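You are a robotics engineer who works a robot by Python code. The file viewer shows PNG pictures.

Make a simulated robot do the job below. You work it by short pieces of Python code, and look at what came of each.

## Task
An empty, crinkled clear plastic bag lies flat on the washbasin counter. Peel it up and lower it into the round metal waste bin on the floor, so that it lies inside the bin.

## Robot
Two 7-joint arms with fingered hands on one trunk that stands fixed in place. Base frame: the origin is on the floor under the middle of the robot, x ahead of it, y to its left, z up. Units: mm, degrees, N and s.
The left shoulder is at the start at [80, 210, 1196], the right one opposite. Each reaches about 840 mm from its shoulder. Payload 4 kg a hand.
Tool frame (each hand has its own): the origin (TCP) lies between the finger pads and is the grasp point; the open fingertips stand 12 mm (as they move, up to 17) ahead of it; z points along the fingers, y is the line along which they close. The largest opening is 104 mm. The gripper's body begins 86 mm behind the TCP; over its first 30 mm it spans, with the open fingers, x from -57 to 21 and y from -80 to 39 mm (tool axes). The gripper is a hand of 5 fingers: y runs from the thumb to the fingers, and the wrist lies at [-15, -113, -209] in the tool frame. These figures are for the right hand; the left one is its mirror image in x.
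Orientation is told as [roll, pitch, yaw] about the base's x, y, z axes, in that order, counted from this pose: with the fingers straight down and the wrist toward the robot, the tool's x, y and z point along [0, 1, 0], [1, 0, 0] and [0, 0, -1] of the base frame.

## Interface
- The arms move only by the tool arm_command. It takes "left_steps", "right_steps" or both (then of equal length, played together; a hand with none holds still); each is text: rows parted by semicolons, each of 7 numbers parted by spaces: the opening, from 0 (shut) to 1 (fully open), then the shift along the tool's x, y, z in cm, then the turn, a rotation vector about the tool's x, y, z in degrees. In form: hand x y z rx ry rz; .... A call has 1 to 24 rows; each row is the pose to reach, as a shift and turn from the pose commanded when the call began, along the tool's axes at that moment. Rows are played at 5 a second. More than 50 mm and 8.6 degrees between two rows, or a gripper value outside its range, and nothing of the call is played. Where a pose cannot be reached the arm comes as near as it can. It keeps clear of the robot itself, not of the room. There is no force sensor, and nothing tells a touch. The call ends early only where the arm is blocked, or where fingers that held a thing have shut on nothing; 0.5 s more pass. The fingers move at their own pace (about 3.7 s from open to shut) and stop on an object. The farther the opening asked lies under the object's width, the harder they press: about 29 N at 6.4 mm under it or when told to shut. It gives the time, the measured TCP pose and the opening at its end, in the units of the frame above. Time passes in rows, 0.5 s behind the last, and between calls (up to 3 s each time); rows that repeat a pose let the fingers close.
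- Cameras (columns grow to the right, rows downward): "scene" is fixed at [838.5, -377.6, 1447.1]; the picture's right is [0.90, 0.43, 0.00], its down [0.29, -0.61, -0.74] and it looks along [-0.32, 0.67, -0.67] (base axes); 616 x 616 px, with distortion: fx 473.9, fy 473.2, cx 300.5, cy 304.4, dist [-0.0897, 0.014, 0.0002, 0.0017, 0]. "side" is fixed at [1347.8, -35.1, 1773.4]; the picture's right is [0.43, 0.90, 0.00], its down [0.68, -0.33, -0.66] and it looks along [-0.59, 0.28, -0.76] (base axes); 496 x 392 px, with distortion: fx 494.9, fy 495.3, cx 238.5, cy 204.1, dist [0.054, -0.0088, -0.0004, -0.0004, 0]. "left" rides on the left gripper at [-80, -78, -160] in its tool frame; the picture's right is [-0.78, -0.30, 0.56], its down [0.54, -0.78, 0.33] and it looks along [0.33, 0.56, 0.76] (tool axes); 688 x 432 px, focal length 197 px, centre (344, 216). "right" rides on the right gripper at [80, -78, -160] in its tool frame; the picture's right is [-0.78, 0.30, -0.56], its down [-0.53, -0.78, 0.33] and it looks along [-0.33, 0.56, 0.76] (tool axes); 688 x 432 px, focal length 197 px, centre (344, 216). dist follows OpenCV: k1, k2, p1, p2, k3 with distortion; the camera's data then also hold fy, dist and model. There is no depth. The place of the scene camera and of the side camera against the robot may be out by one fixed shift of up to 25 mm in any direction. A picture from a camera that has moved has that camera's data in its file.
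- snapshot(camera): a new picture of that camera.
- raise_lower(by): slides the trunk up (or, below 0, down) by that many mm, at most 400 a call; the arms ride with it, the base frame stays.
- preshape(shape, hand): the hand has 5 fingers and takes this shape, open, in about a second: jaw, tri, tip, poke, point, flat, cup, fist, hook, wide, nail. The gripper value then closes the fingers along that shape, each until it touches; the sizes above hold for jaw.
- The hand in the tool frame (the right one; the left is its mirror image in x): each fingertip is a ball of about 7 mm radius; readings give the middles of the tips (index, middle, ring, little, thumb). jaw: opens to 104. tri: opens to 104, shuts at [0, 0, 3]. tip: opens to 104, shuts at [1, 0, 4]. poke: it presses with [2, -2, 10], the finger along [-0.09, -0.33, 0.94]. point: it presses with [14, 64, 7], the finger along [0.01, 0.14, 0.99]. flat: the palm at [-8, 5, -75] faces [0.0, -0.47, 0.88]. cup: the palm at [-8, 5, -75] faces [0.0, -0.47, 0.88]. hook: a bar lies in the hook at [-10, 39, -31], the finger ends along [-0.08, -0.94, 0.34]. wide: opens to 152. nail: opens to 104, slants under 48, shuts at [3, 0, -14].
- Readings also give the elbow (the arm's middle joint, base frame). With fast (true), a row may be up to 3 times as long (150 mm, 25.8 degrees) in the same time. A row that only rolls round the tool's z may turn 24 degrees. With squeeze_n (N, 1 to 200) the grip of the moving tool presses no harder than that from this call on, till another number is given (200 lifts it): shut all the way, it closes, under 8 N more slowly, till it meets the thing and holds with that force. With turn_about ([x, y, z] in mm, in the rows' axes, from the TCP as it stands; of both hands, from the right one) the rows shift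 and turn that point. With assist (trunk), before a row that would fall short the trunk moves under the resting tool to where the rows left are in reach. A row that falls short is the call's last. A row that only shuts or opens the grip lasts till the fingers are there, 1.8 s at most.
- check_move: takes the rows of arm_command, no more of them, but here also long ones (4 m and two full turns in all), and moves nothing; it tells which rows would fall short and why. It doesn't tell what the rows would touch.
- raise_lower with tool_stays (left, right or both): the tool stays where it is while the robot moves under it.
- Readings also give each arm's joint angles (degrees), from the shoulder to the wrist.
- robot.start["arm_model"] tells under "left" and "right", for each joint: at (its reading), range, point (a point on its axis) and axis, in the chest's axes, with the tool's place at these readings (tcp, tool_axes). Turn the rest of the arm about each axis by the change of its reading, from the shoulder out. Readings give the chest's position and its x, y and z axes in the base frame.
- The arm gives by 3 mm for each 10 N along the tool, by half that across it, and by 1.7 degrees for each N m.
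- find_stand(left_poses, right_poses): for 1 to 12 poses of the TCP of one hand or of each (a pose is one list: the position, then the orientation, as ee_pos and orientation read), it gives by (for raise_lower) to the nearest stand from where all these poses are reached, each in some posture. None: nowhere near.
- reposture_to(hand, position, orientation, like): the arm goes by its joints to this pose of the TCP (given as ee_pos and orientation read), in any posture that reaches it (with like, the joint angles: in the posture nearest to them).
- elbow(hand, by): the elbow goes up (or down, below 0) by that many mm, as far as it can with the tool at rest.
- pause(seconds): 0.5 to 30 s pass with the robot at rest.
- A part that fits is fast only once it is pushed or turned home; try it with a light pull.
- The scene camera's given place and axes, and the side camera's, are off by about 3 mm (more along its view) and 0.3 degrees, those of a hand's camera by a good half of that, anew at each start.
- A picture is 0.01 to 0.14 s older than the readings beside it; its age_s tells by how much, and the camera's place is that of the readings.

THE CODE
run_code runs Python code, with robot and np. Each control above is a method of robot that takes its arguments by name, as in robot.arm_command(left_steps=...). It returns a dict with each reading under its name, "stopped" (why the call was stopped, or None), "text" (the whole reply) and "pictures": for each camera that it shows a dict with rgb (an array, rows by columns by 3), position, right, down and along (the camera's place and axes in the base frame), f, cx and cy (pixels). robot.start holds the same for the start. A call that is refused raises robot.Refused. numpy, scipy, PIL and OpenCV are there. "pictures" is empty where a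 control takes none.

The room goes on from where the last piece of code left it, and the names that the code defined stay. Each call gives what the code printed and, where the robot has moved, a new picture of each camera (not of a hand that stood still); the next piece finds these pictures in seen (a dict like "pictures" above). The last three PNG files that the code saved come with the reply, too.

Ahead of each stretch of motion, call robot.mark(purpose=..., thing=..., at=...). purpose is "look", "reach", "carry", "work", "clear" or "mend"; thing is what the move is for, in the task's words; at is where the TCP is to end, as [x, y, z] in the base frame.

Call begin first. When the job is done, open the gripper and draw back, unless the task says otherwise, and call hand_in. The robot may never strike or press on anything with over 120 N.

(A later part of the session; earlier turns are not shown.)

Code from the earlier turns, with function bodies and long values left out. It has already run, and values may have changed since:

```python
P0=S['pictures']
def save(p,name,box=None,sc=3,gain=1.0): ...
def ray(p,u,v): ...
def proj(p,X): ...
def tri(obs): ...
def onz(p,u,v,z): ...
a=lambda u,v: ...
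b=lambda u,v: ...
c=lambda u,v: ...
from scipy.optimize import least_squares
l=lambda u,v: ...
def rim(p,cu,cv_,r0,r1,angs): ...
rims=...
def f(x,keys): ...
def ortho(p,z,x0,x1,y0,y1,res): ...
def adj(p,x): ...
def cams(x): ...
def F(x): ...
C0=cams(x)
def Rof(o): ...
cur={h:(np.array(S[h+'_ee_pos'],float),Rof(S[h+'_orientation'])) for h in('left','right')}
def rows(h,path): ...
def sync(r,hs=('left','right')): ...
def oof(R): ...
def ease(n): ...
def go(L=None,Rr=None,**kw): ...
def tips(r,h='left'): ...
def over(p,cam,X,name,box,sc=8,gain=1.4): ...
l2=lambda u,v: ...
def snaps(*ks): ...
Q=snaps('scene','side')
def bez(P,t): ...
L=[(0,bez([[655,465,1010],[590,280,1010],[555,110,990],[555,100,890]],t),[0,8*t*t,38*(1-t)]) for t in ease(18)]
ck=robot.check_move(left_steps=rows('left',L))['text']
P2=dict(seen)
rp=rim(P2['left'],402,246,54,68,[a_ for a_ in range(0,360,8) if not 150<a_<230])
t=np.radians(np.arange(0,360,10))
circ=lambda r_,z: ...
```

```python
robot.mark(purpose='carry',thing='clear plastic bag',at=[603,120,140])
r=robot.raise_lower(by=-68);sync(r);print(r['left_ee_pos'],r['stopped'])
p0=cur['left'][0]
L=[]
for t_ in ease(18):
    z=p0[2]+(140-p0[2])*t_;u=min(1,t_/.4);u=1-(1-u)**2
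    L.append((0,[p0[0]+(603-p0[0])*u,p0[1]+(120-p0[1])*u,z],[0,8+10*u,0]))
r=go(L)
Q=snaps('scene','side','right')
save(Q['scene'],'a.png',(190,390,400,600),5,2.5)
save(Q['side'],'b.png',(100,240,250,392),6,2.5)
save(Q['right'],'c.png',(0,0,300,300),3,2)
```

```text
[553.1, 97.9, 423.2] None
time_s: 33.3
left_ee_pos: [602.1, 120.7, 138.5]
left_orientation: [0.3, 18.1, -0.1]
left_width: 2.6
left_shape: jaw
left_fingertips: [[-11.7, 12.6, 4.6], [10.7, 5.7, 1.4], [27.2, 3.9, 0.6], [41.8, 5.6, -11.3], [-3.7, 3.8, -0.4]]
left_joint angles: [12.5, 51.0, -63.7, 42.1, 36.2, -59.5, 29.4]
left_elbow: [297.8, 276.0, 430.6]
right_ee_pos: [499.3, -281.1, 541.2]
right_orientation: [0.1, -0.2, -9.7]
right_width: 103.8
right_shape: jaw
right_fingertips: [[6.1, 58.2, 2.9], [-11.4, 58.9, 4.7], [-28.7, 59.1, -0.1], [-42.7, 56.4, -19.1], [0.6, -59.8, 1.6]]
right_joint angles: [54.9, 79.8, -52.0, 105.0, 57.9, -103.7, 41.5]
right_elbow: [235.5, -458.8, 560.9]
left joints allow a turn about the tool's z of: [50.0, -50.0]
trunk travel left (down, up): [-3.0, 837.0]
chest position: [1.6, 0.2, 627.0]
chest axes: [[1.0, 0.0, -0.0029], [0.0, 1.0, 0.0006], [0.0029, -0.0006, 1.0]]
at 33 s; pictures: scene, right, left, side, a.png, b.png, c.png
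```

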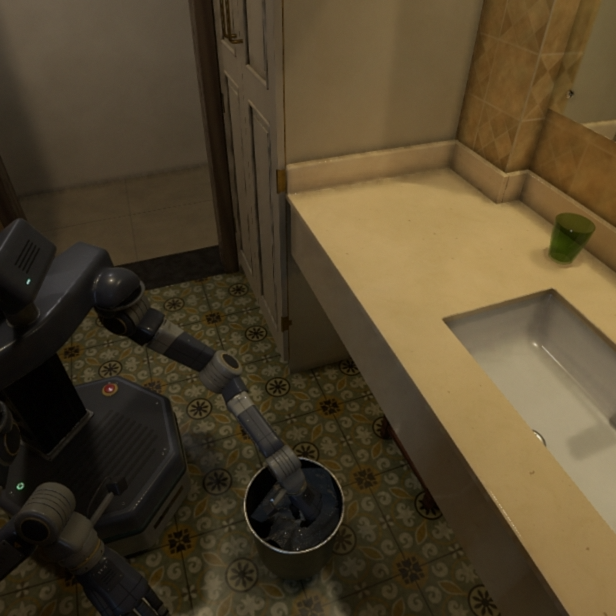

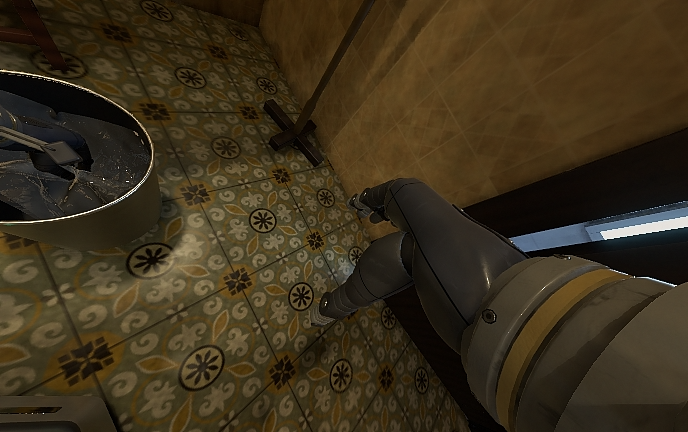

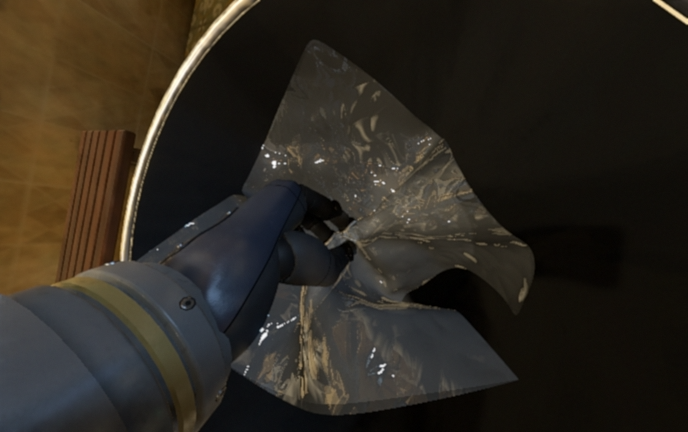

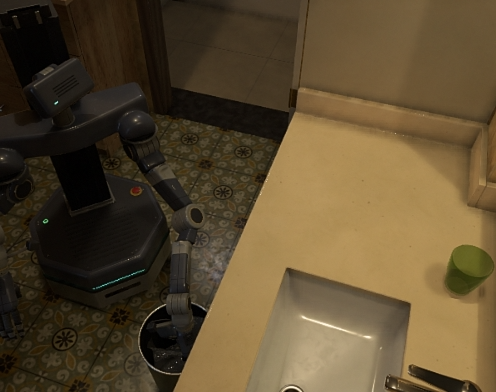

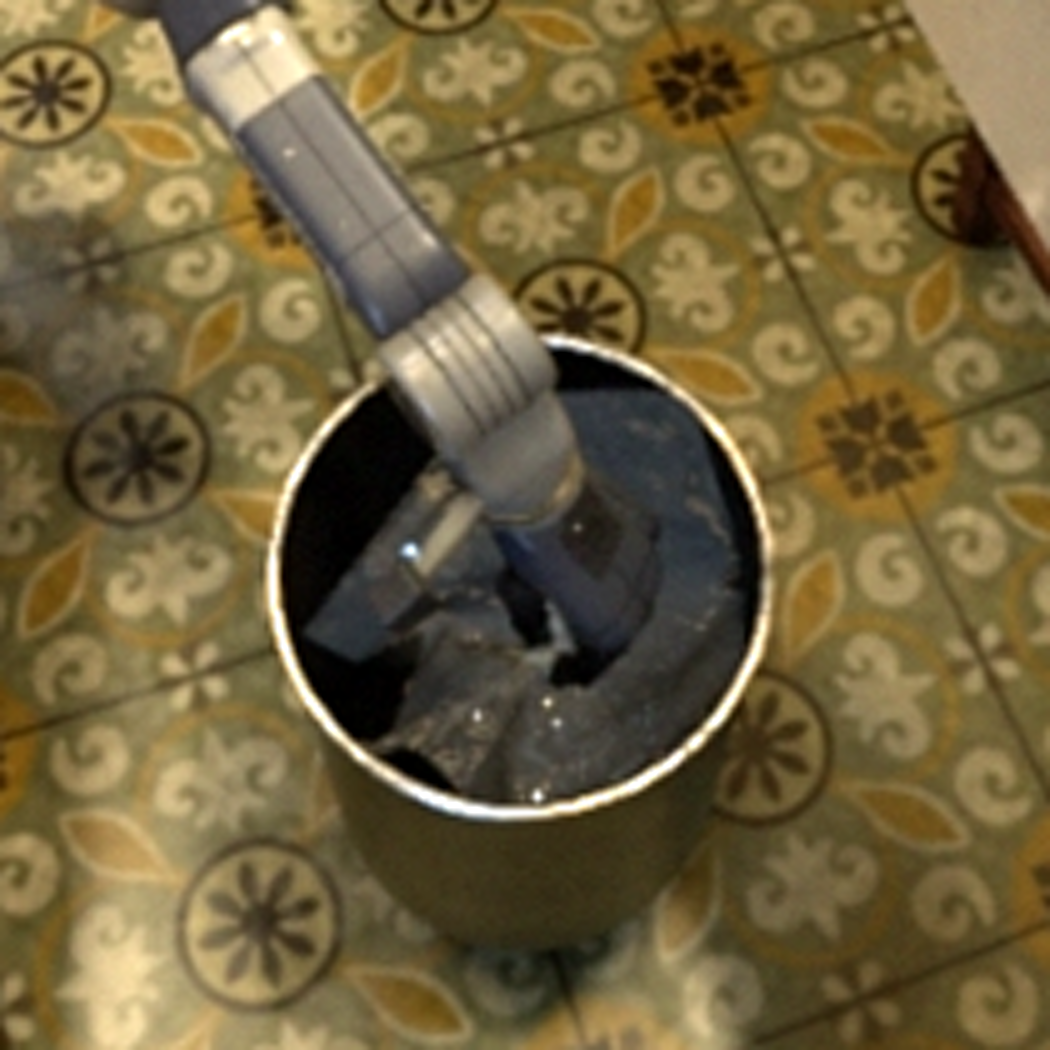

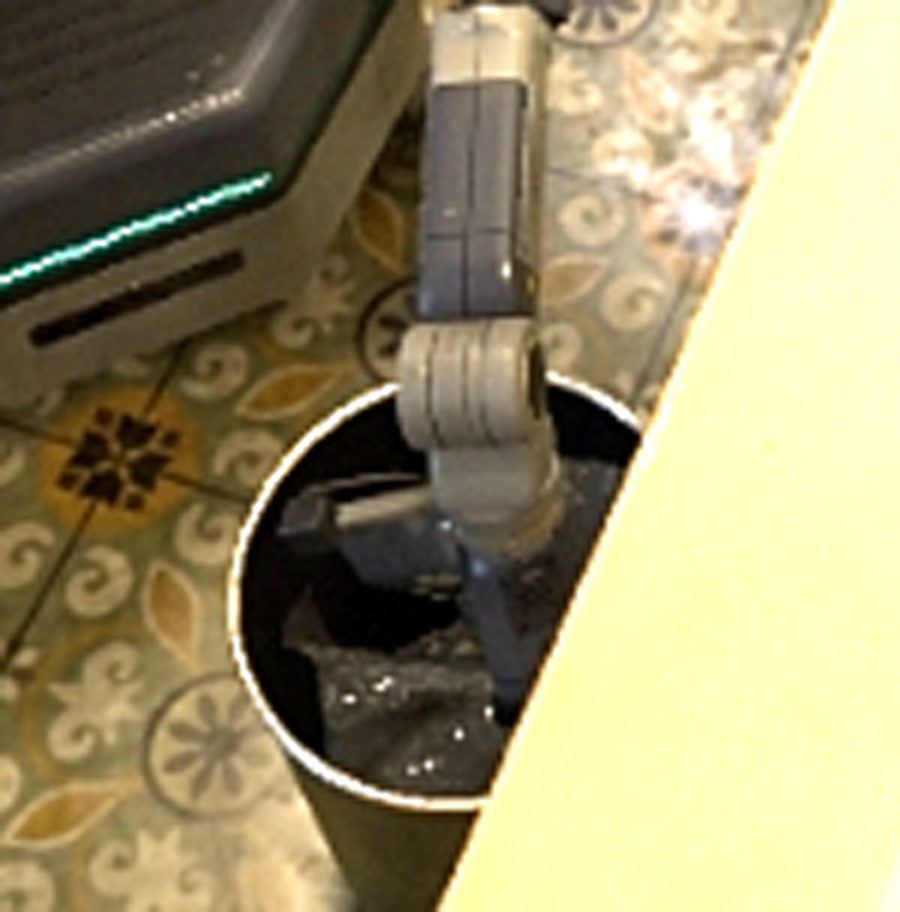

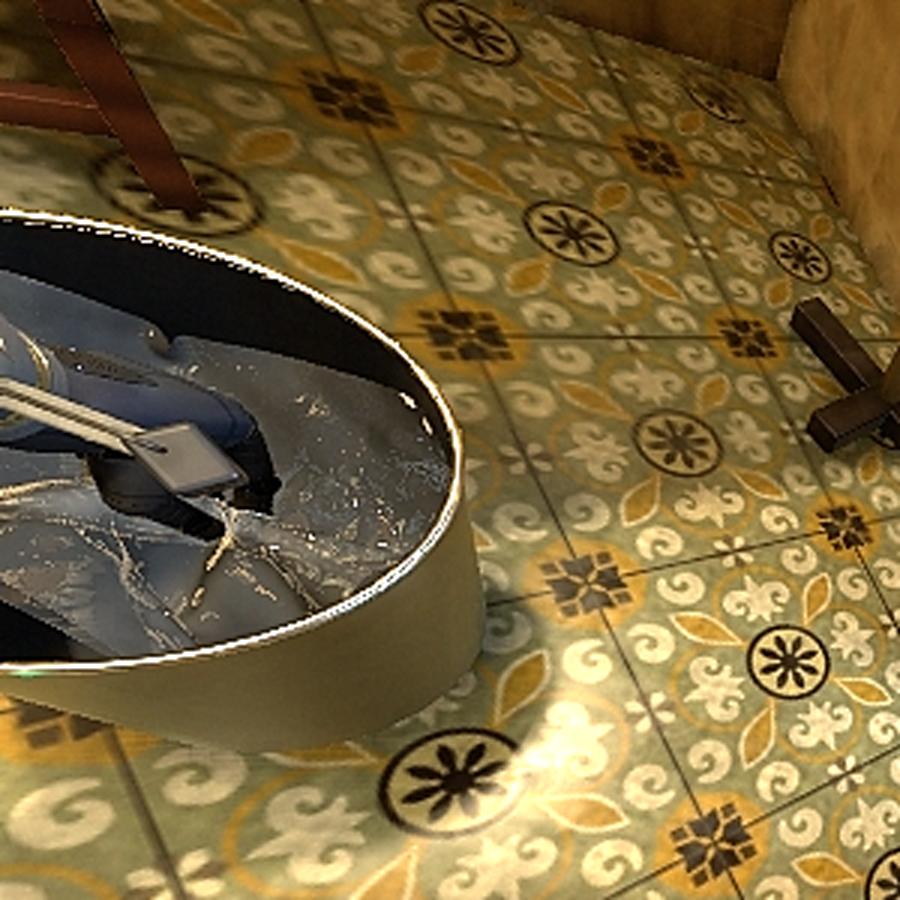

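```python
L=[(0,[603-2*t_,120,140-72*t_],[0,18-t_,0]) for t_ in ease(6)]
ck=robot.check_move(left_steps=rows('left',L))['text'];print(ck)
if 'every row is in reach' in ck:
    robot.mark(purpose='carry',thing='clear plastic bag',at=[601,120,68])
    r=go(L)
    if not r['stopped'] and abs(r['left_ee_pos'][2]-68)<5:
        robot.mark(purpose='clear',thing='clear plastic bag',at=[601,120,68])
        r=go([(.6,[601,120,68],[0,17,0])])
Q=snaps('scene','left','right')
save(Q['scene'],'a.png',(190,390,400,600),5,2.5)
save(Q['left'],'b.png',(130,20,580,432),2.4,2)
save(Q['right'],'c.png',(0,0,300,300),3,2)
```

```text
every row is in reach
left fingertips at the last pose, as now bent (base frame): [[611.0, 109.0, 58.0], [605.0, 132.0, 63.0], [604.0, 148.0, 65.0], [609.0, 163.0, 76.0], [604.0, 118.0, 66.0]]
time_s: 35.0
left_ee_pos: [599.4, 120.8, 66.4]
left_orientation: [0.1, 17.4, 0.0]
left_width: 2.6
left_shape: jaw
left_fingertips: [[-11.7, 12.6, 4.6], [10.7, 5.7, 1.4], [27.2, 3.9, 0.6], [41.8, 5.6, -11.3], [-3.7, 3.8, -0.4]]
left_joint angles: [3.5, 49.3, -60.6, 23.5, 38.4, -45.0, 24.9]
left_elbow: [300.1, 240.2, 423.3]
right_ee_pos: [499.3, -281.1, 541.2]
right_orientation: [0.1, -0.3, -9.7]
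right_width: 103.8
right_shape: jaw
right_fingertips: [[6.1, 58.2, 2.9], [-11.4, 58.9, 4.7], [-28.7, 59.1, -0.1], [-42.7, 56.4, -19.1], [0.6, -59.8, 1.6]]
right_joint angles: [54.9, 79.8, -52.0, 105.0, 57.9, -103.7, 41.5]
right_elbow: [235.5, -458.8, 560.9]
left joints allow a turn about the tool's z of: [20.0, -30.0]
trunk travel left (down, up): [-3.0, 837.0]
chest position: [1.6, 0.1, 627.0]
chest axes: [[1.0, 0.0, -0.0029], [0.0, 1.0, 0.0007], [0.0029, -0.0007, 1.0]]
time_s: 36.7
left_ee_pos: [599.9, 120.9, 66.5]
left_orientation: [0.1, 17.4, 0.0]
left_width: 57.4
left_shape: jaw
left_fingertips: [[-5.4, 36.8, 3.5], [10.5, 37.5, 3.2], [28.4, 38.2, 0.0], [41.6, 37.4, -12.0], [0.3, -34.9, 2.8]]
left_joint angles: [3.4, 49.3, -60.6, 23.4, 38.4, -44.9, 24.8]
left_elbow: [301.7, 235.9, 426.2]
right_ee_pos: [499.4, -281.1, 541.2]
right_orientation: [0.1, -0.2, -9.7]
right_width: 103.8
right_shape: jaw
right_fingertips: [[6.1, 58.2, 2.9], [-11.4, 58.9, 4.7], [-28.7, 59.1, -0.1], [-42.7, 56.4, -19.1], [0.6, -59.8, 1.6]]
right_joint angles: [54.9, 79.8, -52.0, 105.0, 57.9, -103.7, 41.5]
right_elbow: [235.5, -458.8, 560.9]
left joints allow a turn about the tool's z of: [20.0, -30.0]
trunk travel left (down, up): [-3.0, 837.0]
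chest position: [1.6, 0.1, 627.0]
chest axes: [[1.0, 0.0, -0.0029], [0.0, 1.0, 0.0007], [0.0029, -0.0007, 1.0]]
at 37 s; pictures: scene, left, side, a.png, b.png, c.png
```

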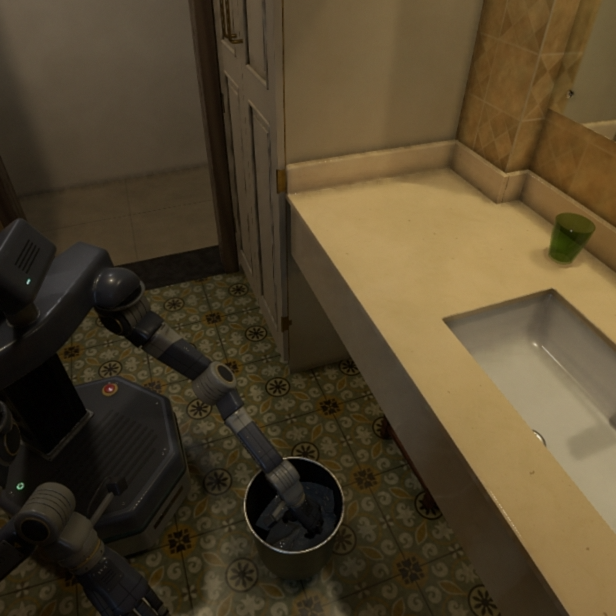

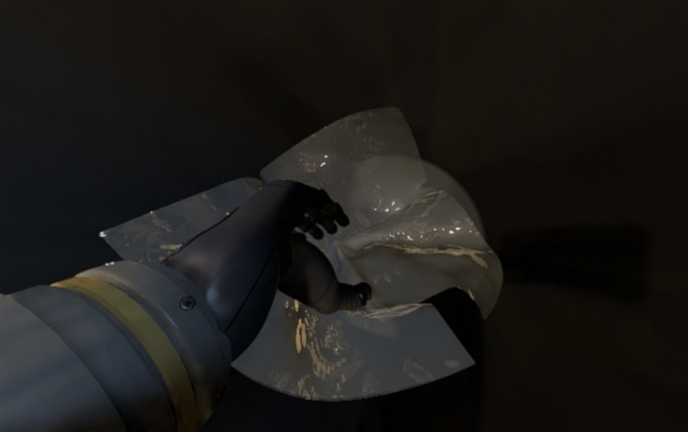

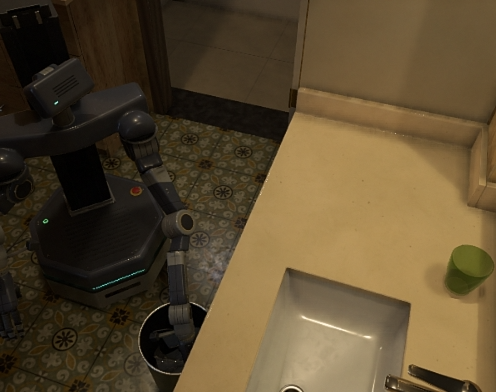

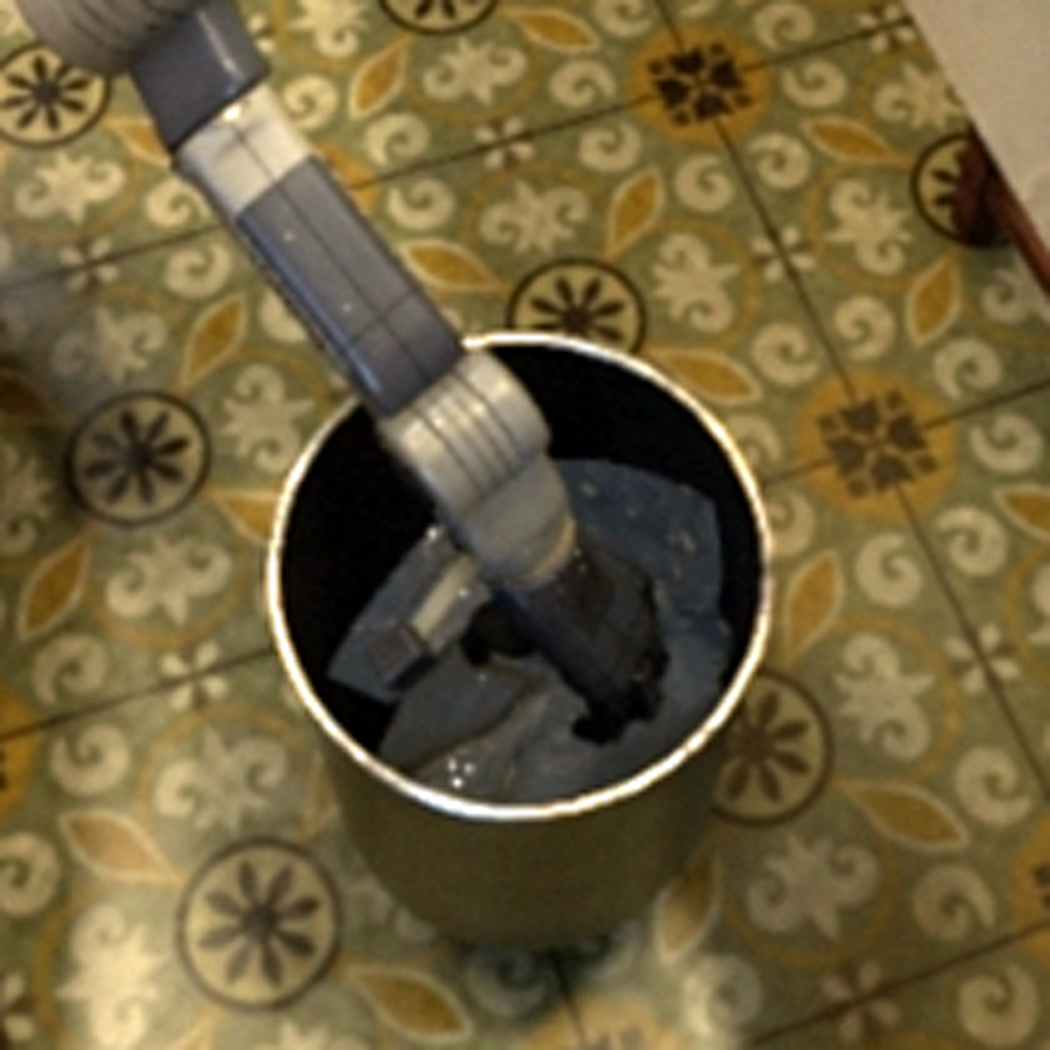

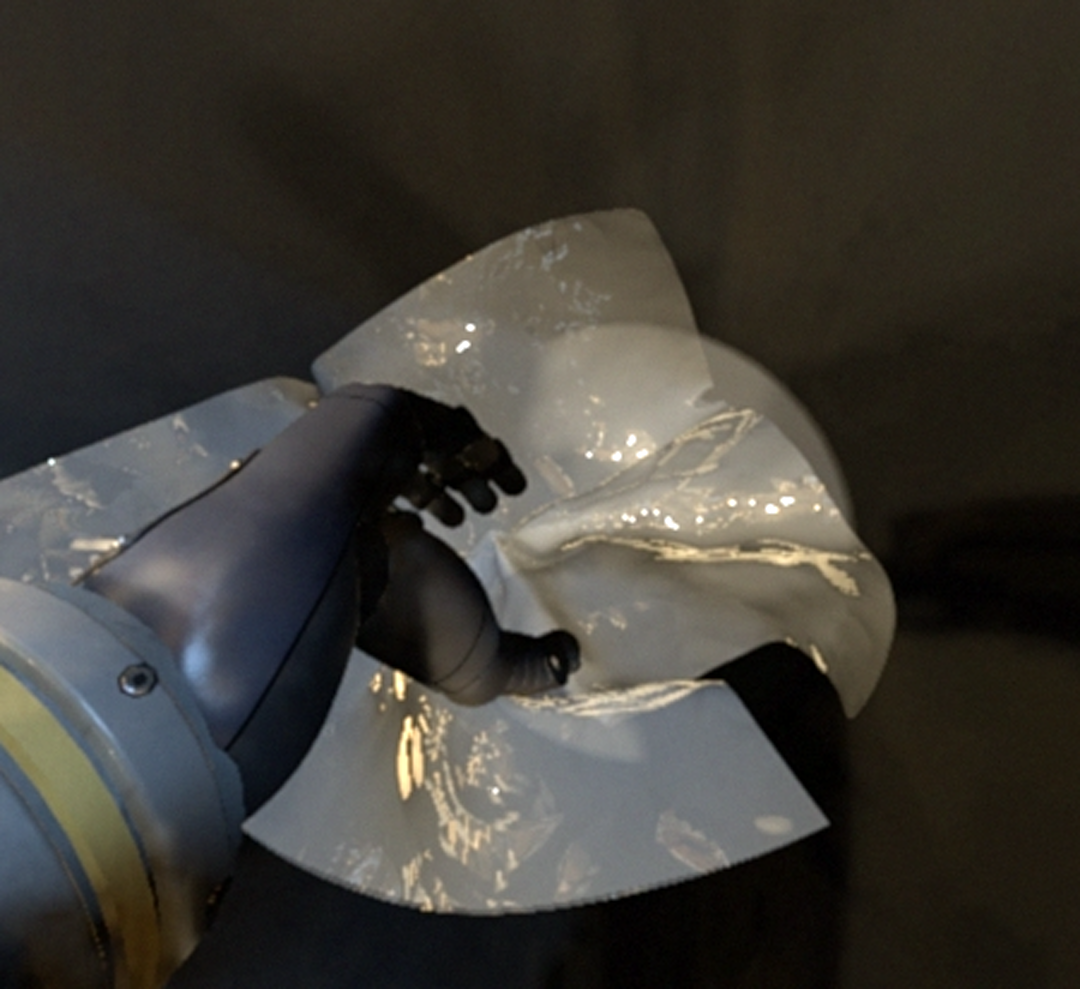

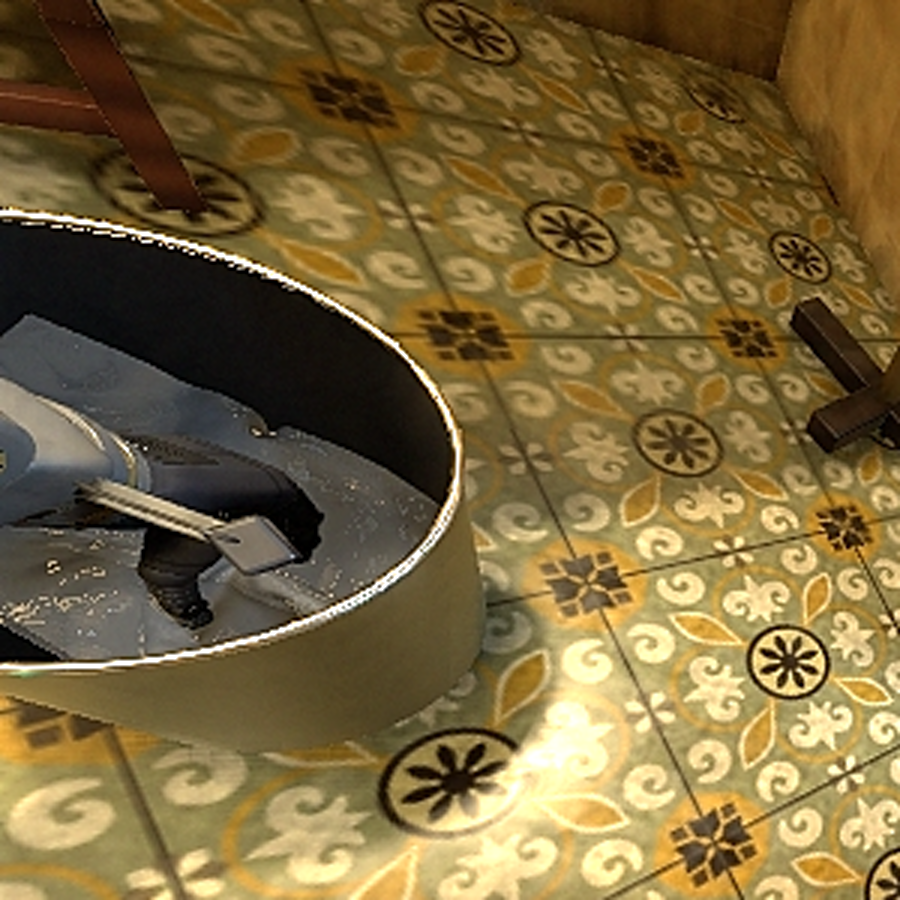

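```python
L=[]
for t_ in ease(17):
    z=68+(440-68)*t_;u=max(0,(z-270)/170);u=u*u
    L.append((.6+.4*min(1,max(0,(z-270)/160)),[601-55*u,120+25*u,z],[0,17-12*u,0]))
ck=robot.check_move(left_steps=rows('left',L))['text'];print(ck)
if 'every row is in reach' in ck:
    robot.mark(purpose='clear',thing='clear plastic bag',at=[546,145,440])
    r=go(L)
Q=snaps('scene','left','right')
save(Q['scene'],'a.png',(190,390,400,600),5,2.5)
save(Q['left'],'b.png',(280,130,560,380),4,2)
save(Q['right'],'c.png',(0,0,300,300),3,2)
print('rim shift px',(rim(Q['scene'],294,505,42,54,range(0,200,10))-rims['scene'][:20]).mean(0))
```

```text
every row is in reach
left fingertips at the last pose, as now bent (base frame): [[584.0, 140.0, 431.0], [584.0, 157.0, 431.0], [585.0, 174.0, 435.0], [585.0, 187.0, 447.0], [508.0, 146.0, 439.0]]
time_s: 40.5
left_ee_pos: [546.6, 145.4, 439.5]
left_orientation: [-0.1, 5.2, -0.1]
left_width: 97.9
left_shape: jaw
left_fingertips: [[-6.2, 57.5, 2.9], [10.8, 59.5, 3.8], [28.2, 59.2, -0.5], [43.4, 57.0, -19.1], [0.5, -58.8, 1.7]]
left_joint angles: [30.6, 65.0, -56.5, 95.2, 39.8, -99.3, 40.3]
left_elbow: [299.6, 360.4, 490.4]
right_ee_pos: [499.3, -281.0, 541.3]
right_orientation: [0.1, -0.2, -9.7]
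right_width: 103.8
right_shape: jaw
right_fingertips: [[6.1, 58.2, 2.9], [-11.4, 58.9, 4.7], [-28.7, 59.1, -0.1], [-42.7, 56.4, -19.1], [0.6, -59.8, 1.6]]
right_joint angles: [54.9, 79.8, -52.0, 104.9, 57.9, -103.7, 41.5]
right_elbow: [236.6, -457.9, 562.7]
left joints allow a turn about the tool's z of: [130.0, -120.0]
trunk travel left (down, up): [-3.0, 837.0]
chest position: [1.5, 0.3, 626.6]
chest axes: [[1.0, 0.0, -0.0027], [0.0, 1.0, 0.0004], [0.0027, -0.0004, 1.0]]
rim shift px [-0.00324353  0.02349679]
at 41 s; pictures: scene, left, side, a.png, b.png, c.png
```

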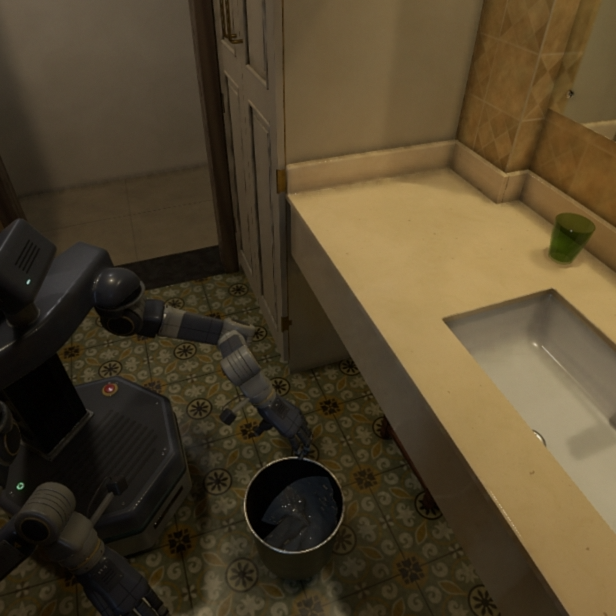

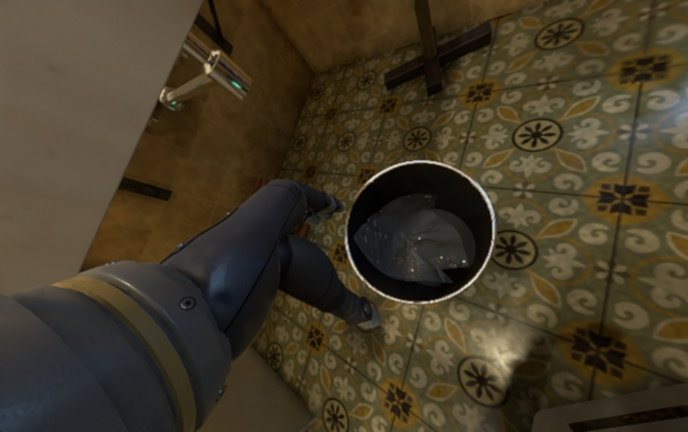

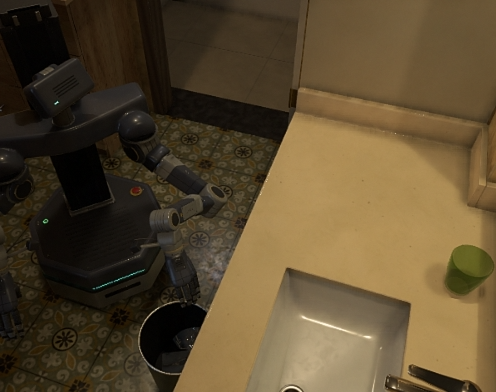

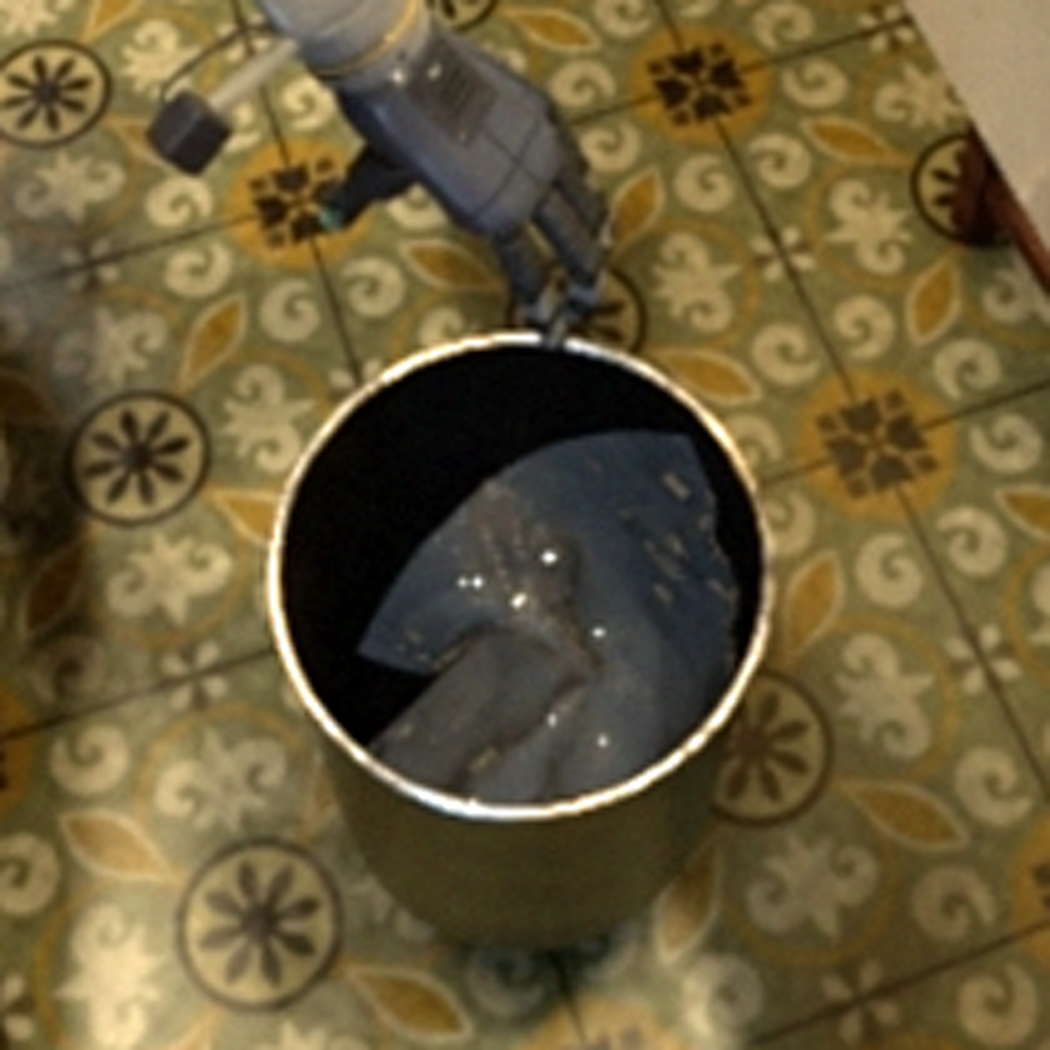

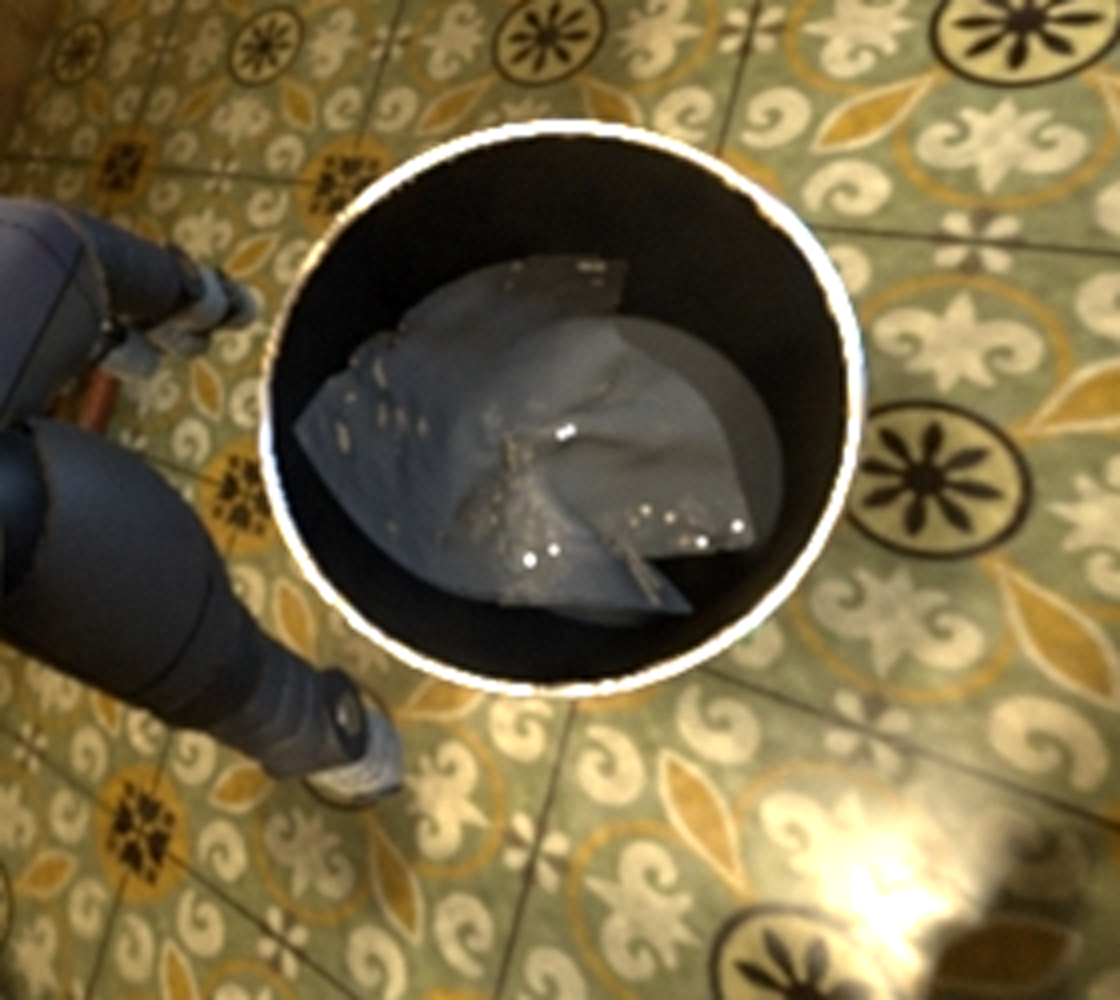

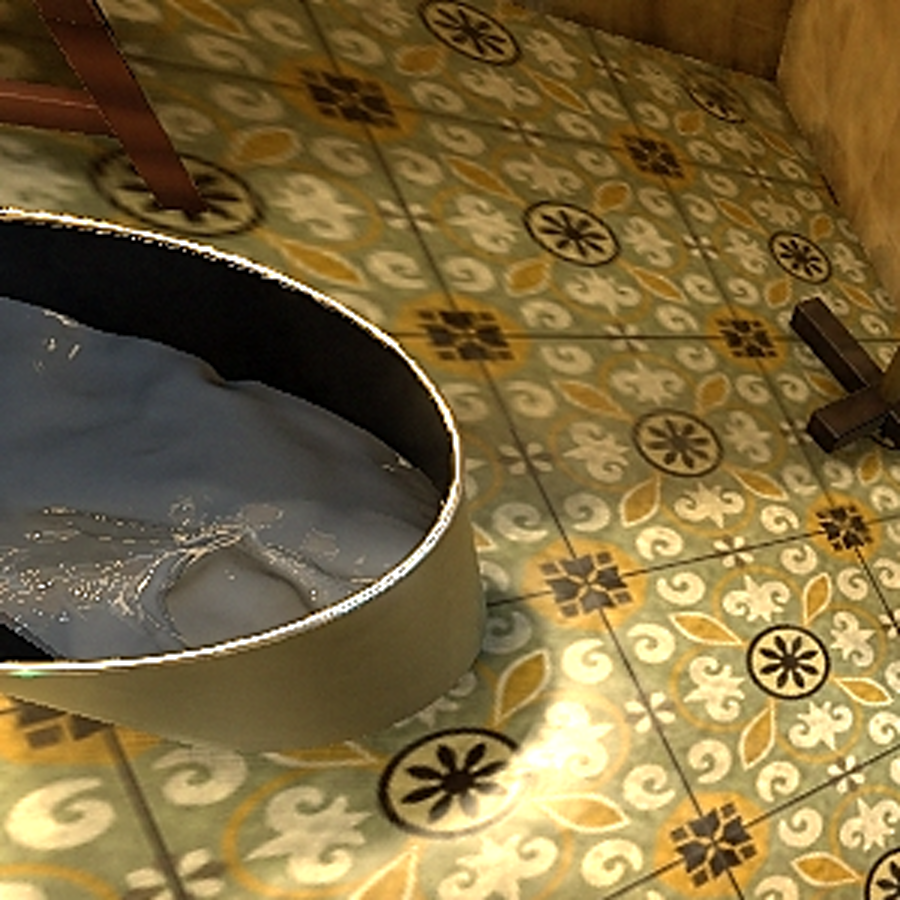

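```python
print(tri([(C0['scene'],190+690/5,390+435/5),(Q['left'],280+293/4,130+430/4)]))
print(tri([(C0['scene'],190+357/5,390+653/5),(Q['left'],280+693/4,130+611/4)]))
robot.pause(seconds=2)
Q2=snaps('scene','left')
save(np.hstack([Q['scene']['rgb'][440:570,230:360],Q2['scene']['rgb'][440:570,230:360]]),'a.png',None,5,3)
save(np.hstack([Q['left']['rgb'][150:315,335:505],Q2['left']['rgb'][150:315,335:505]]),'b.png',None,4,2.5)
```

```text
(array([651. , 219.6, 228.3]), [0.3, 0.3])
(array([494. , 106.1,  23.3]), [0.0, 0.0])
at 45 s; pictures: scene, side, a.png, b.png
```

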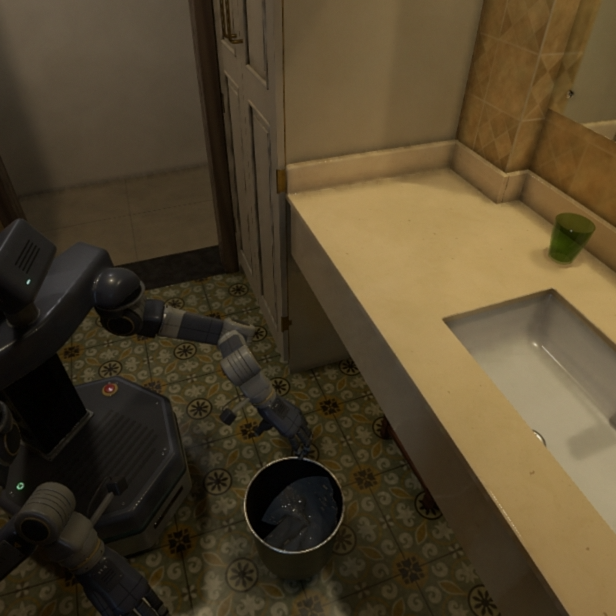

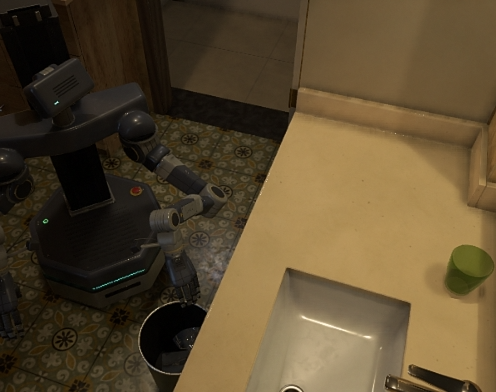

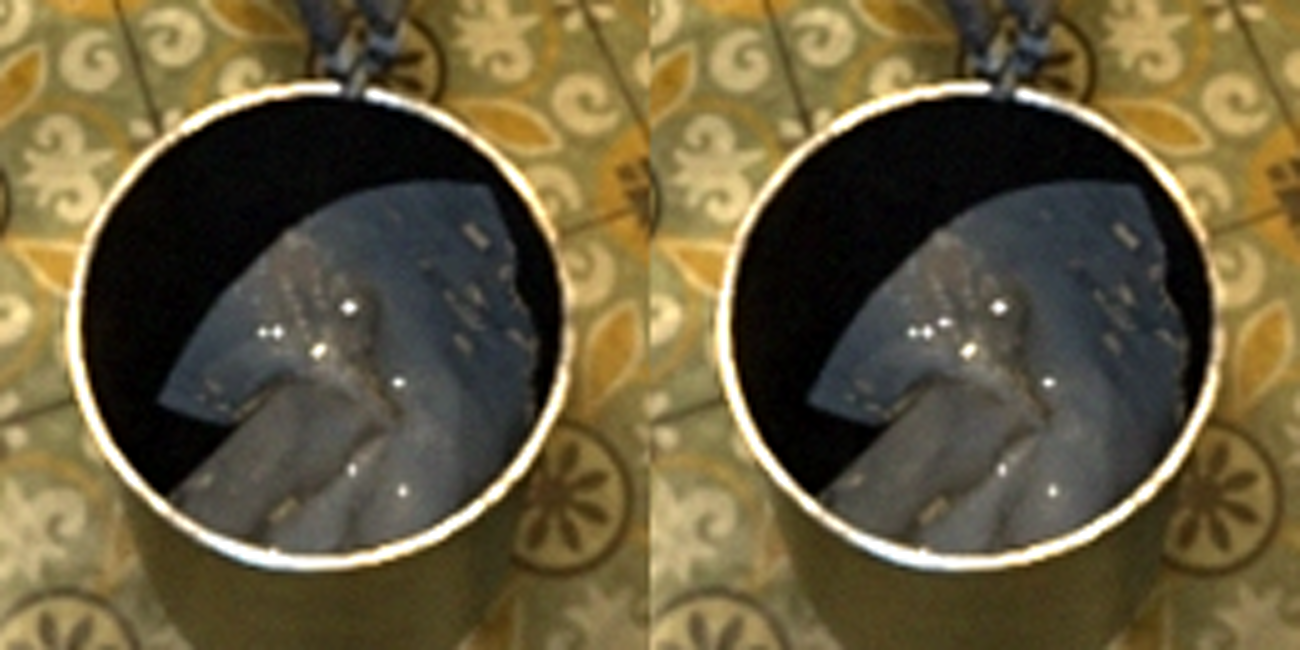

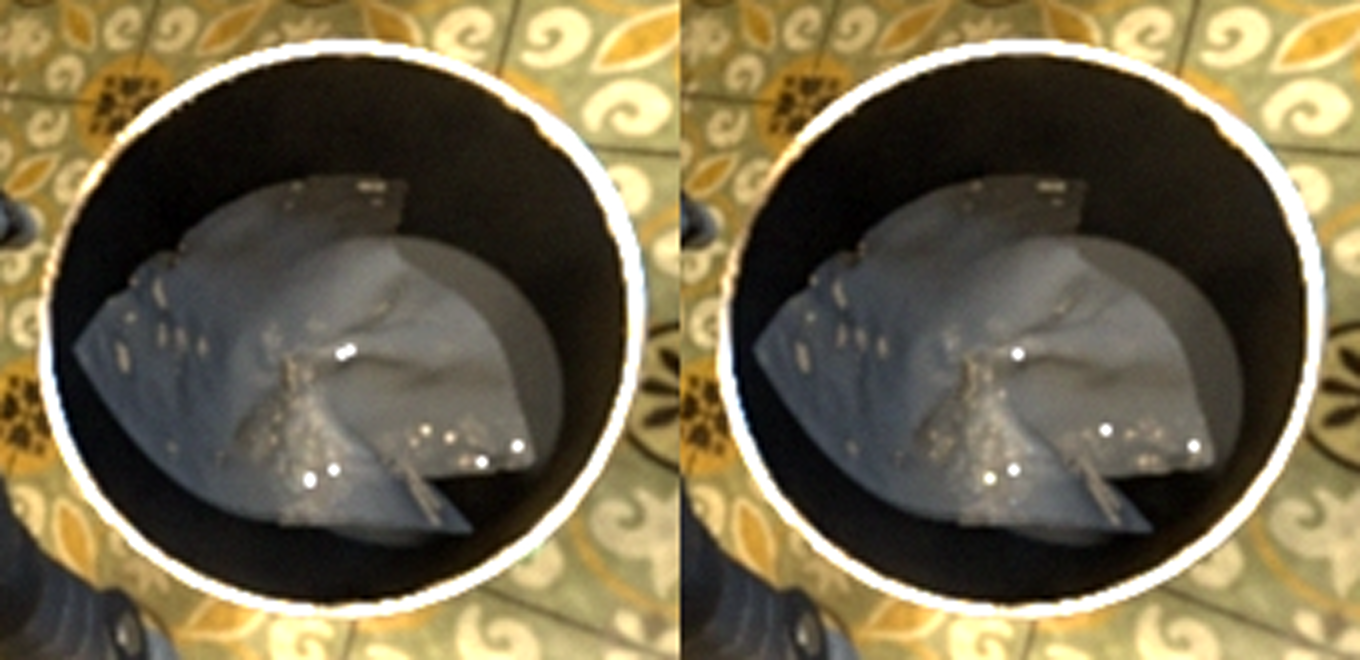

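Request:
hand_in()

```text
Handed in.
```

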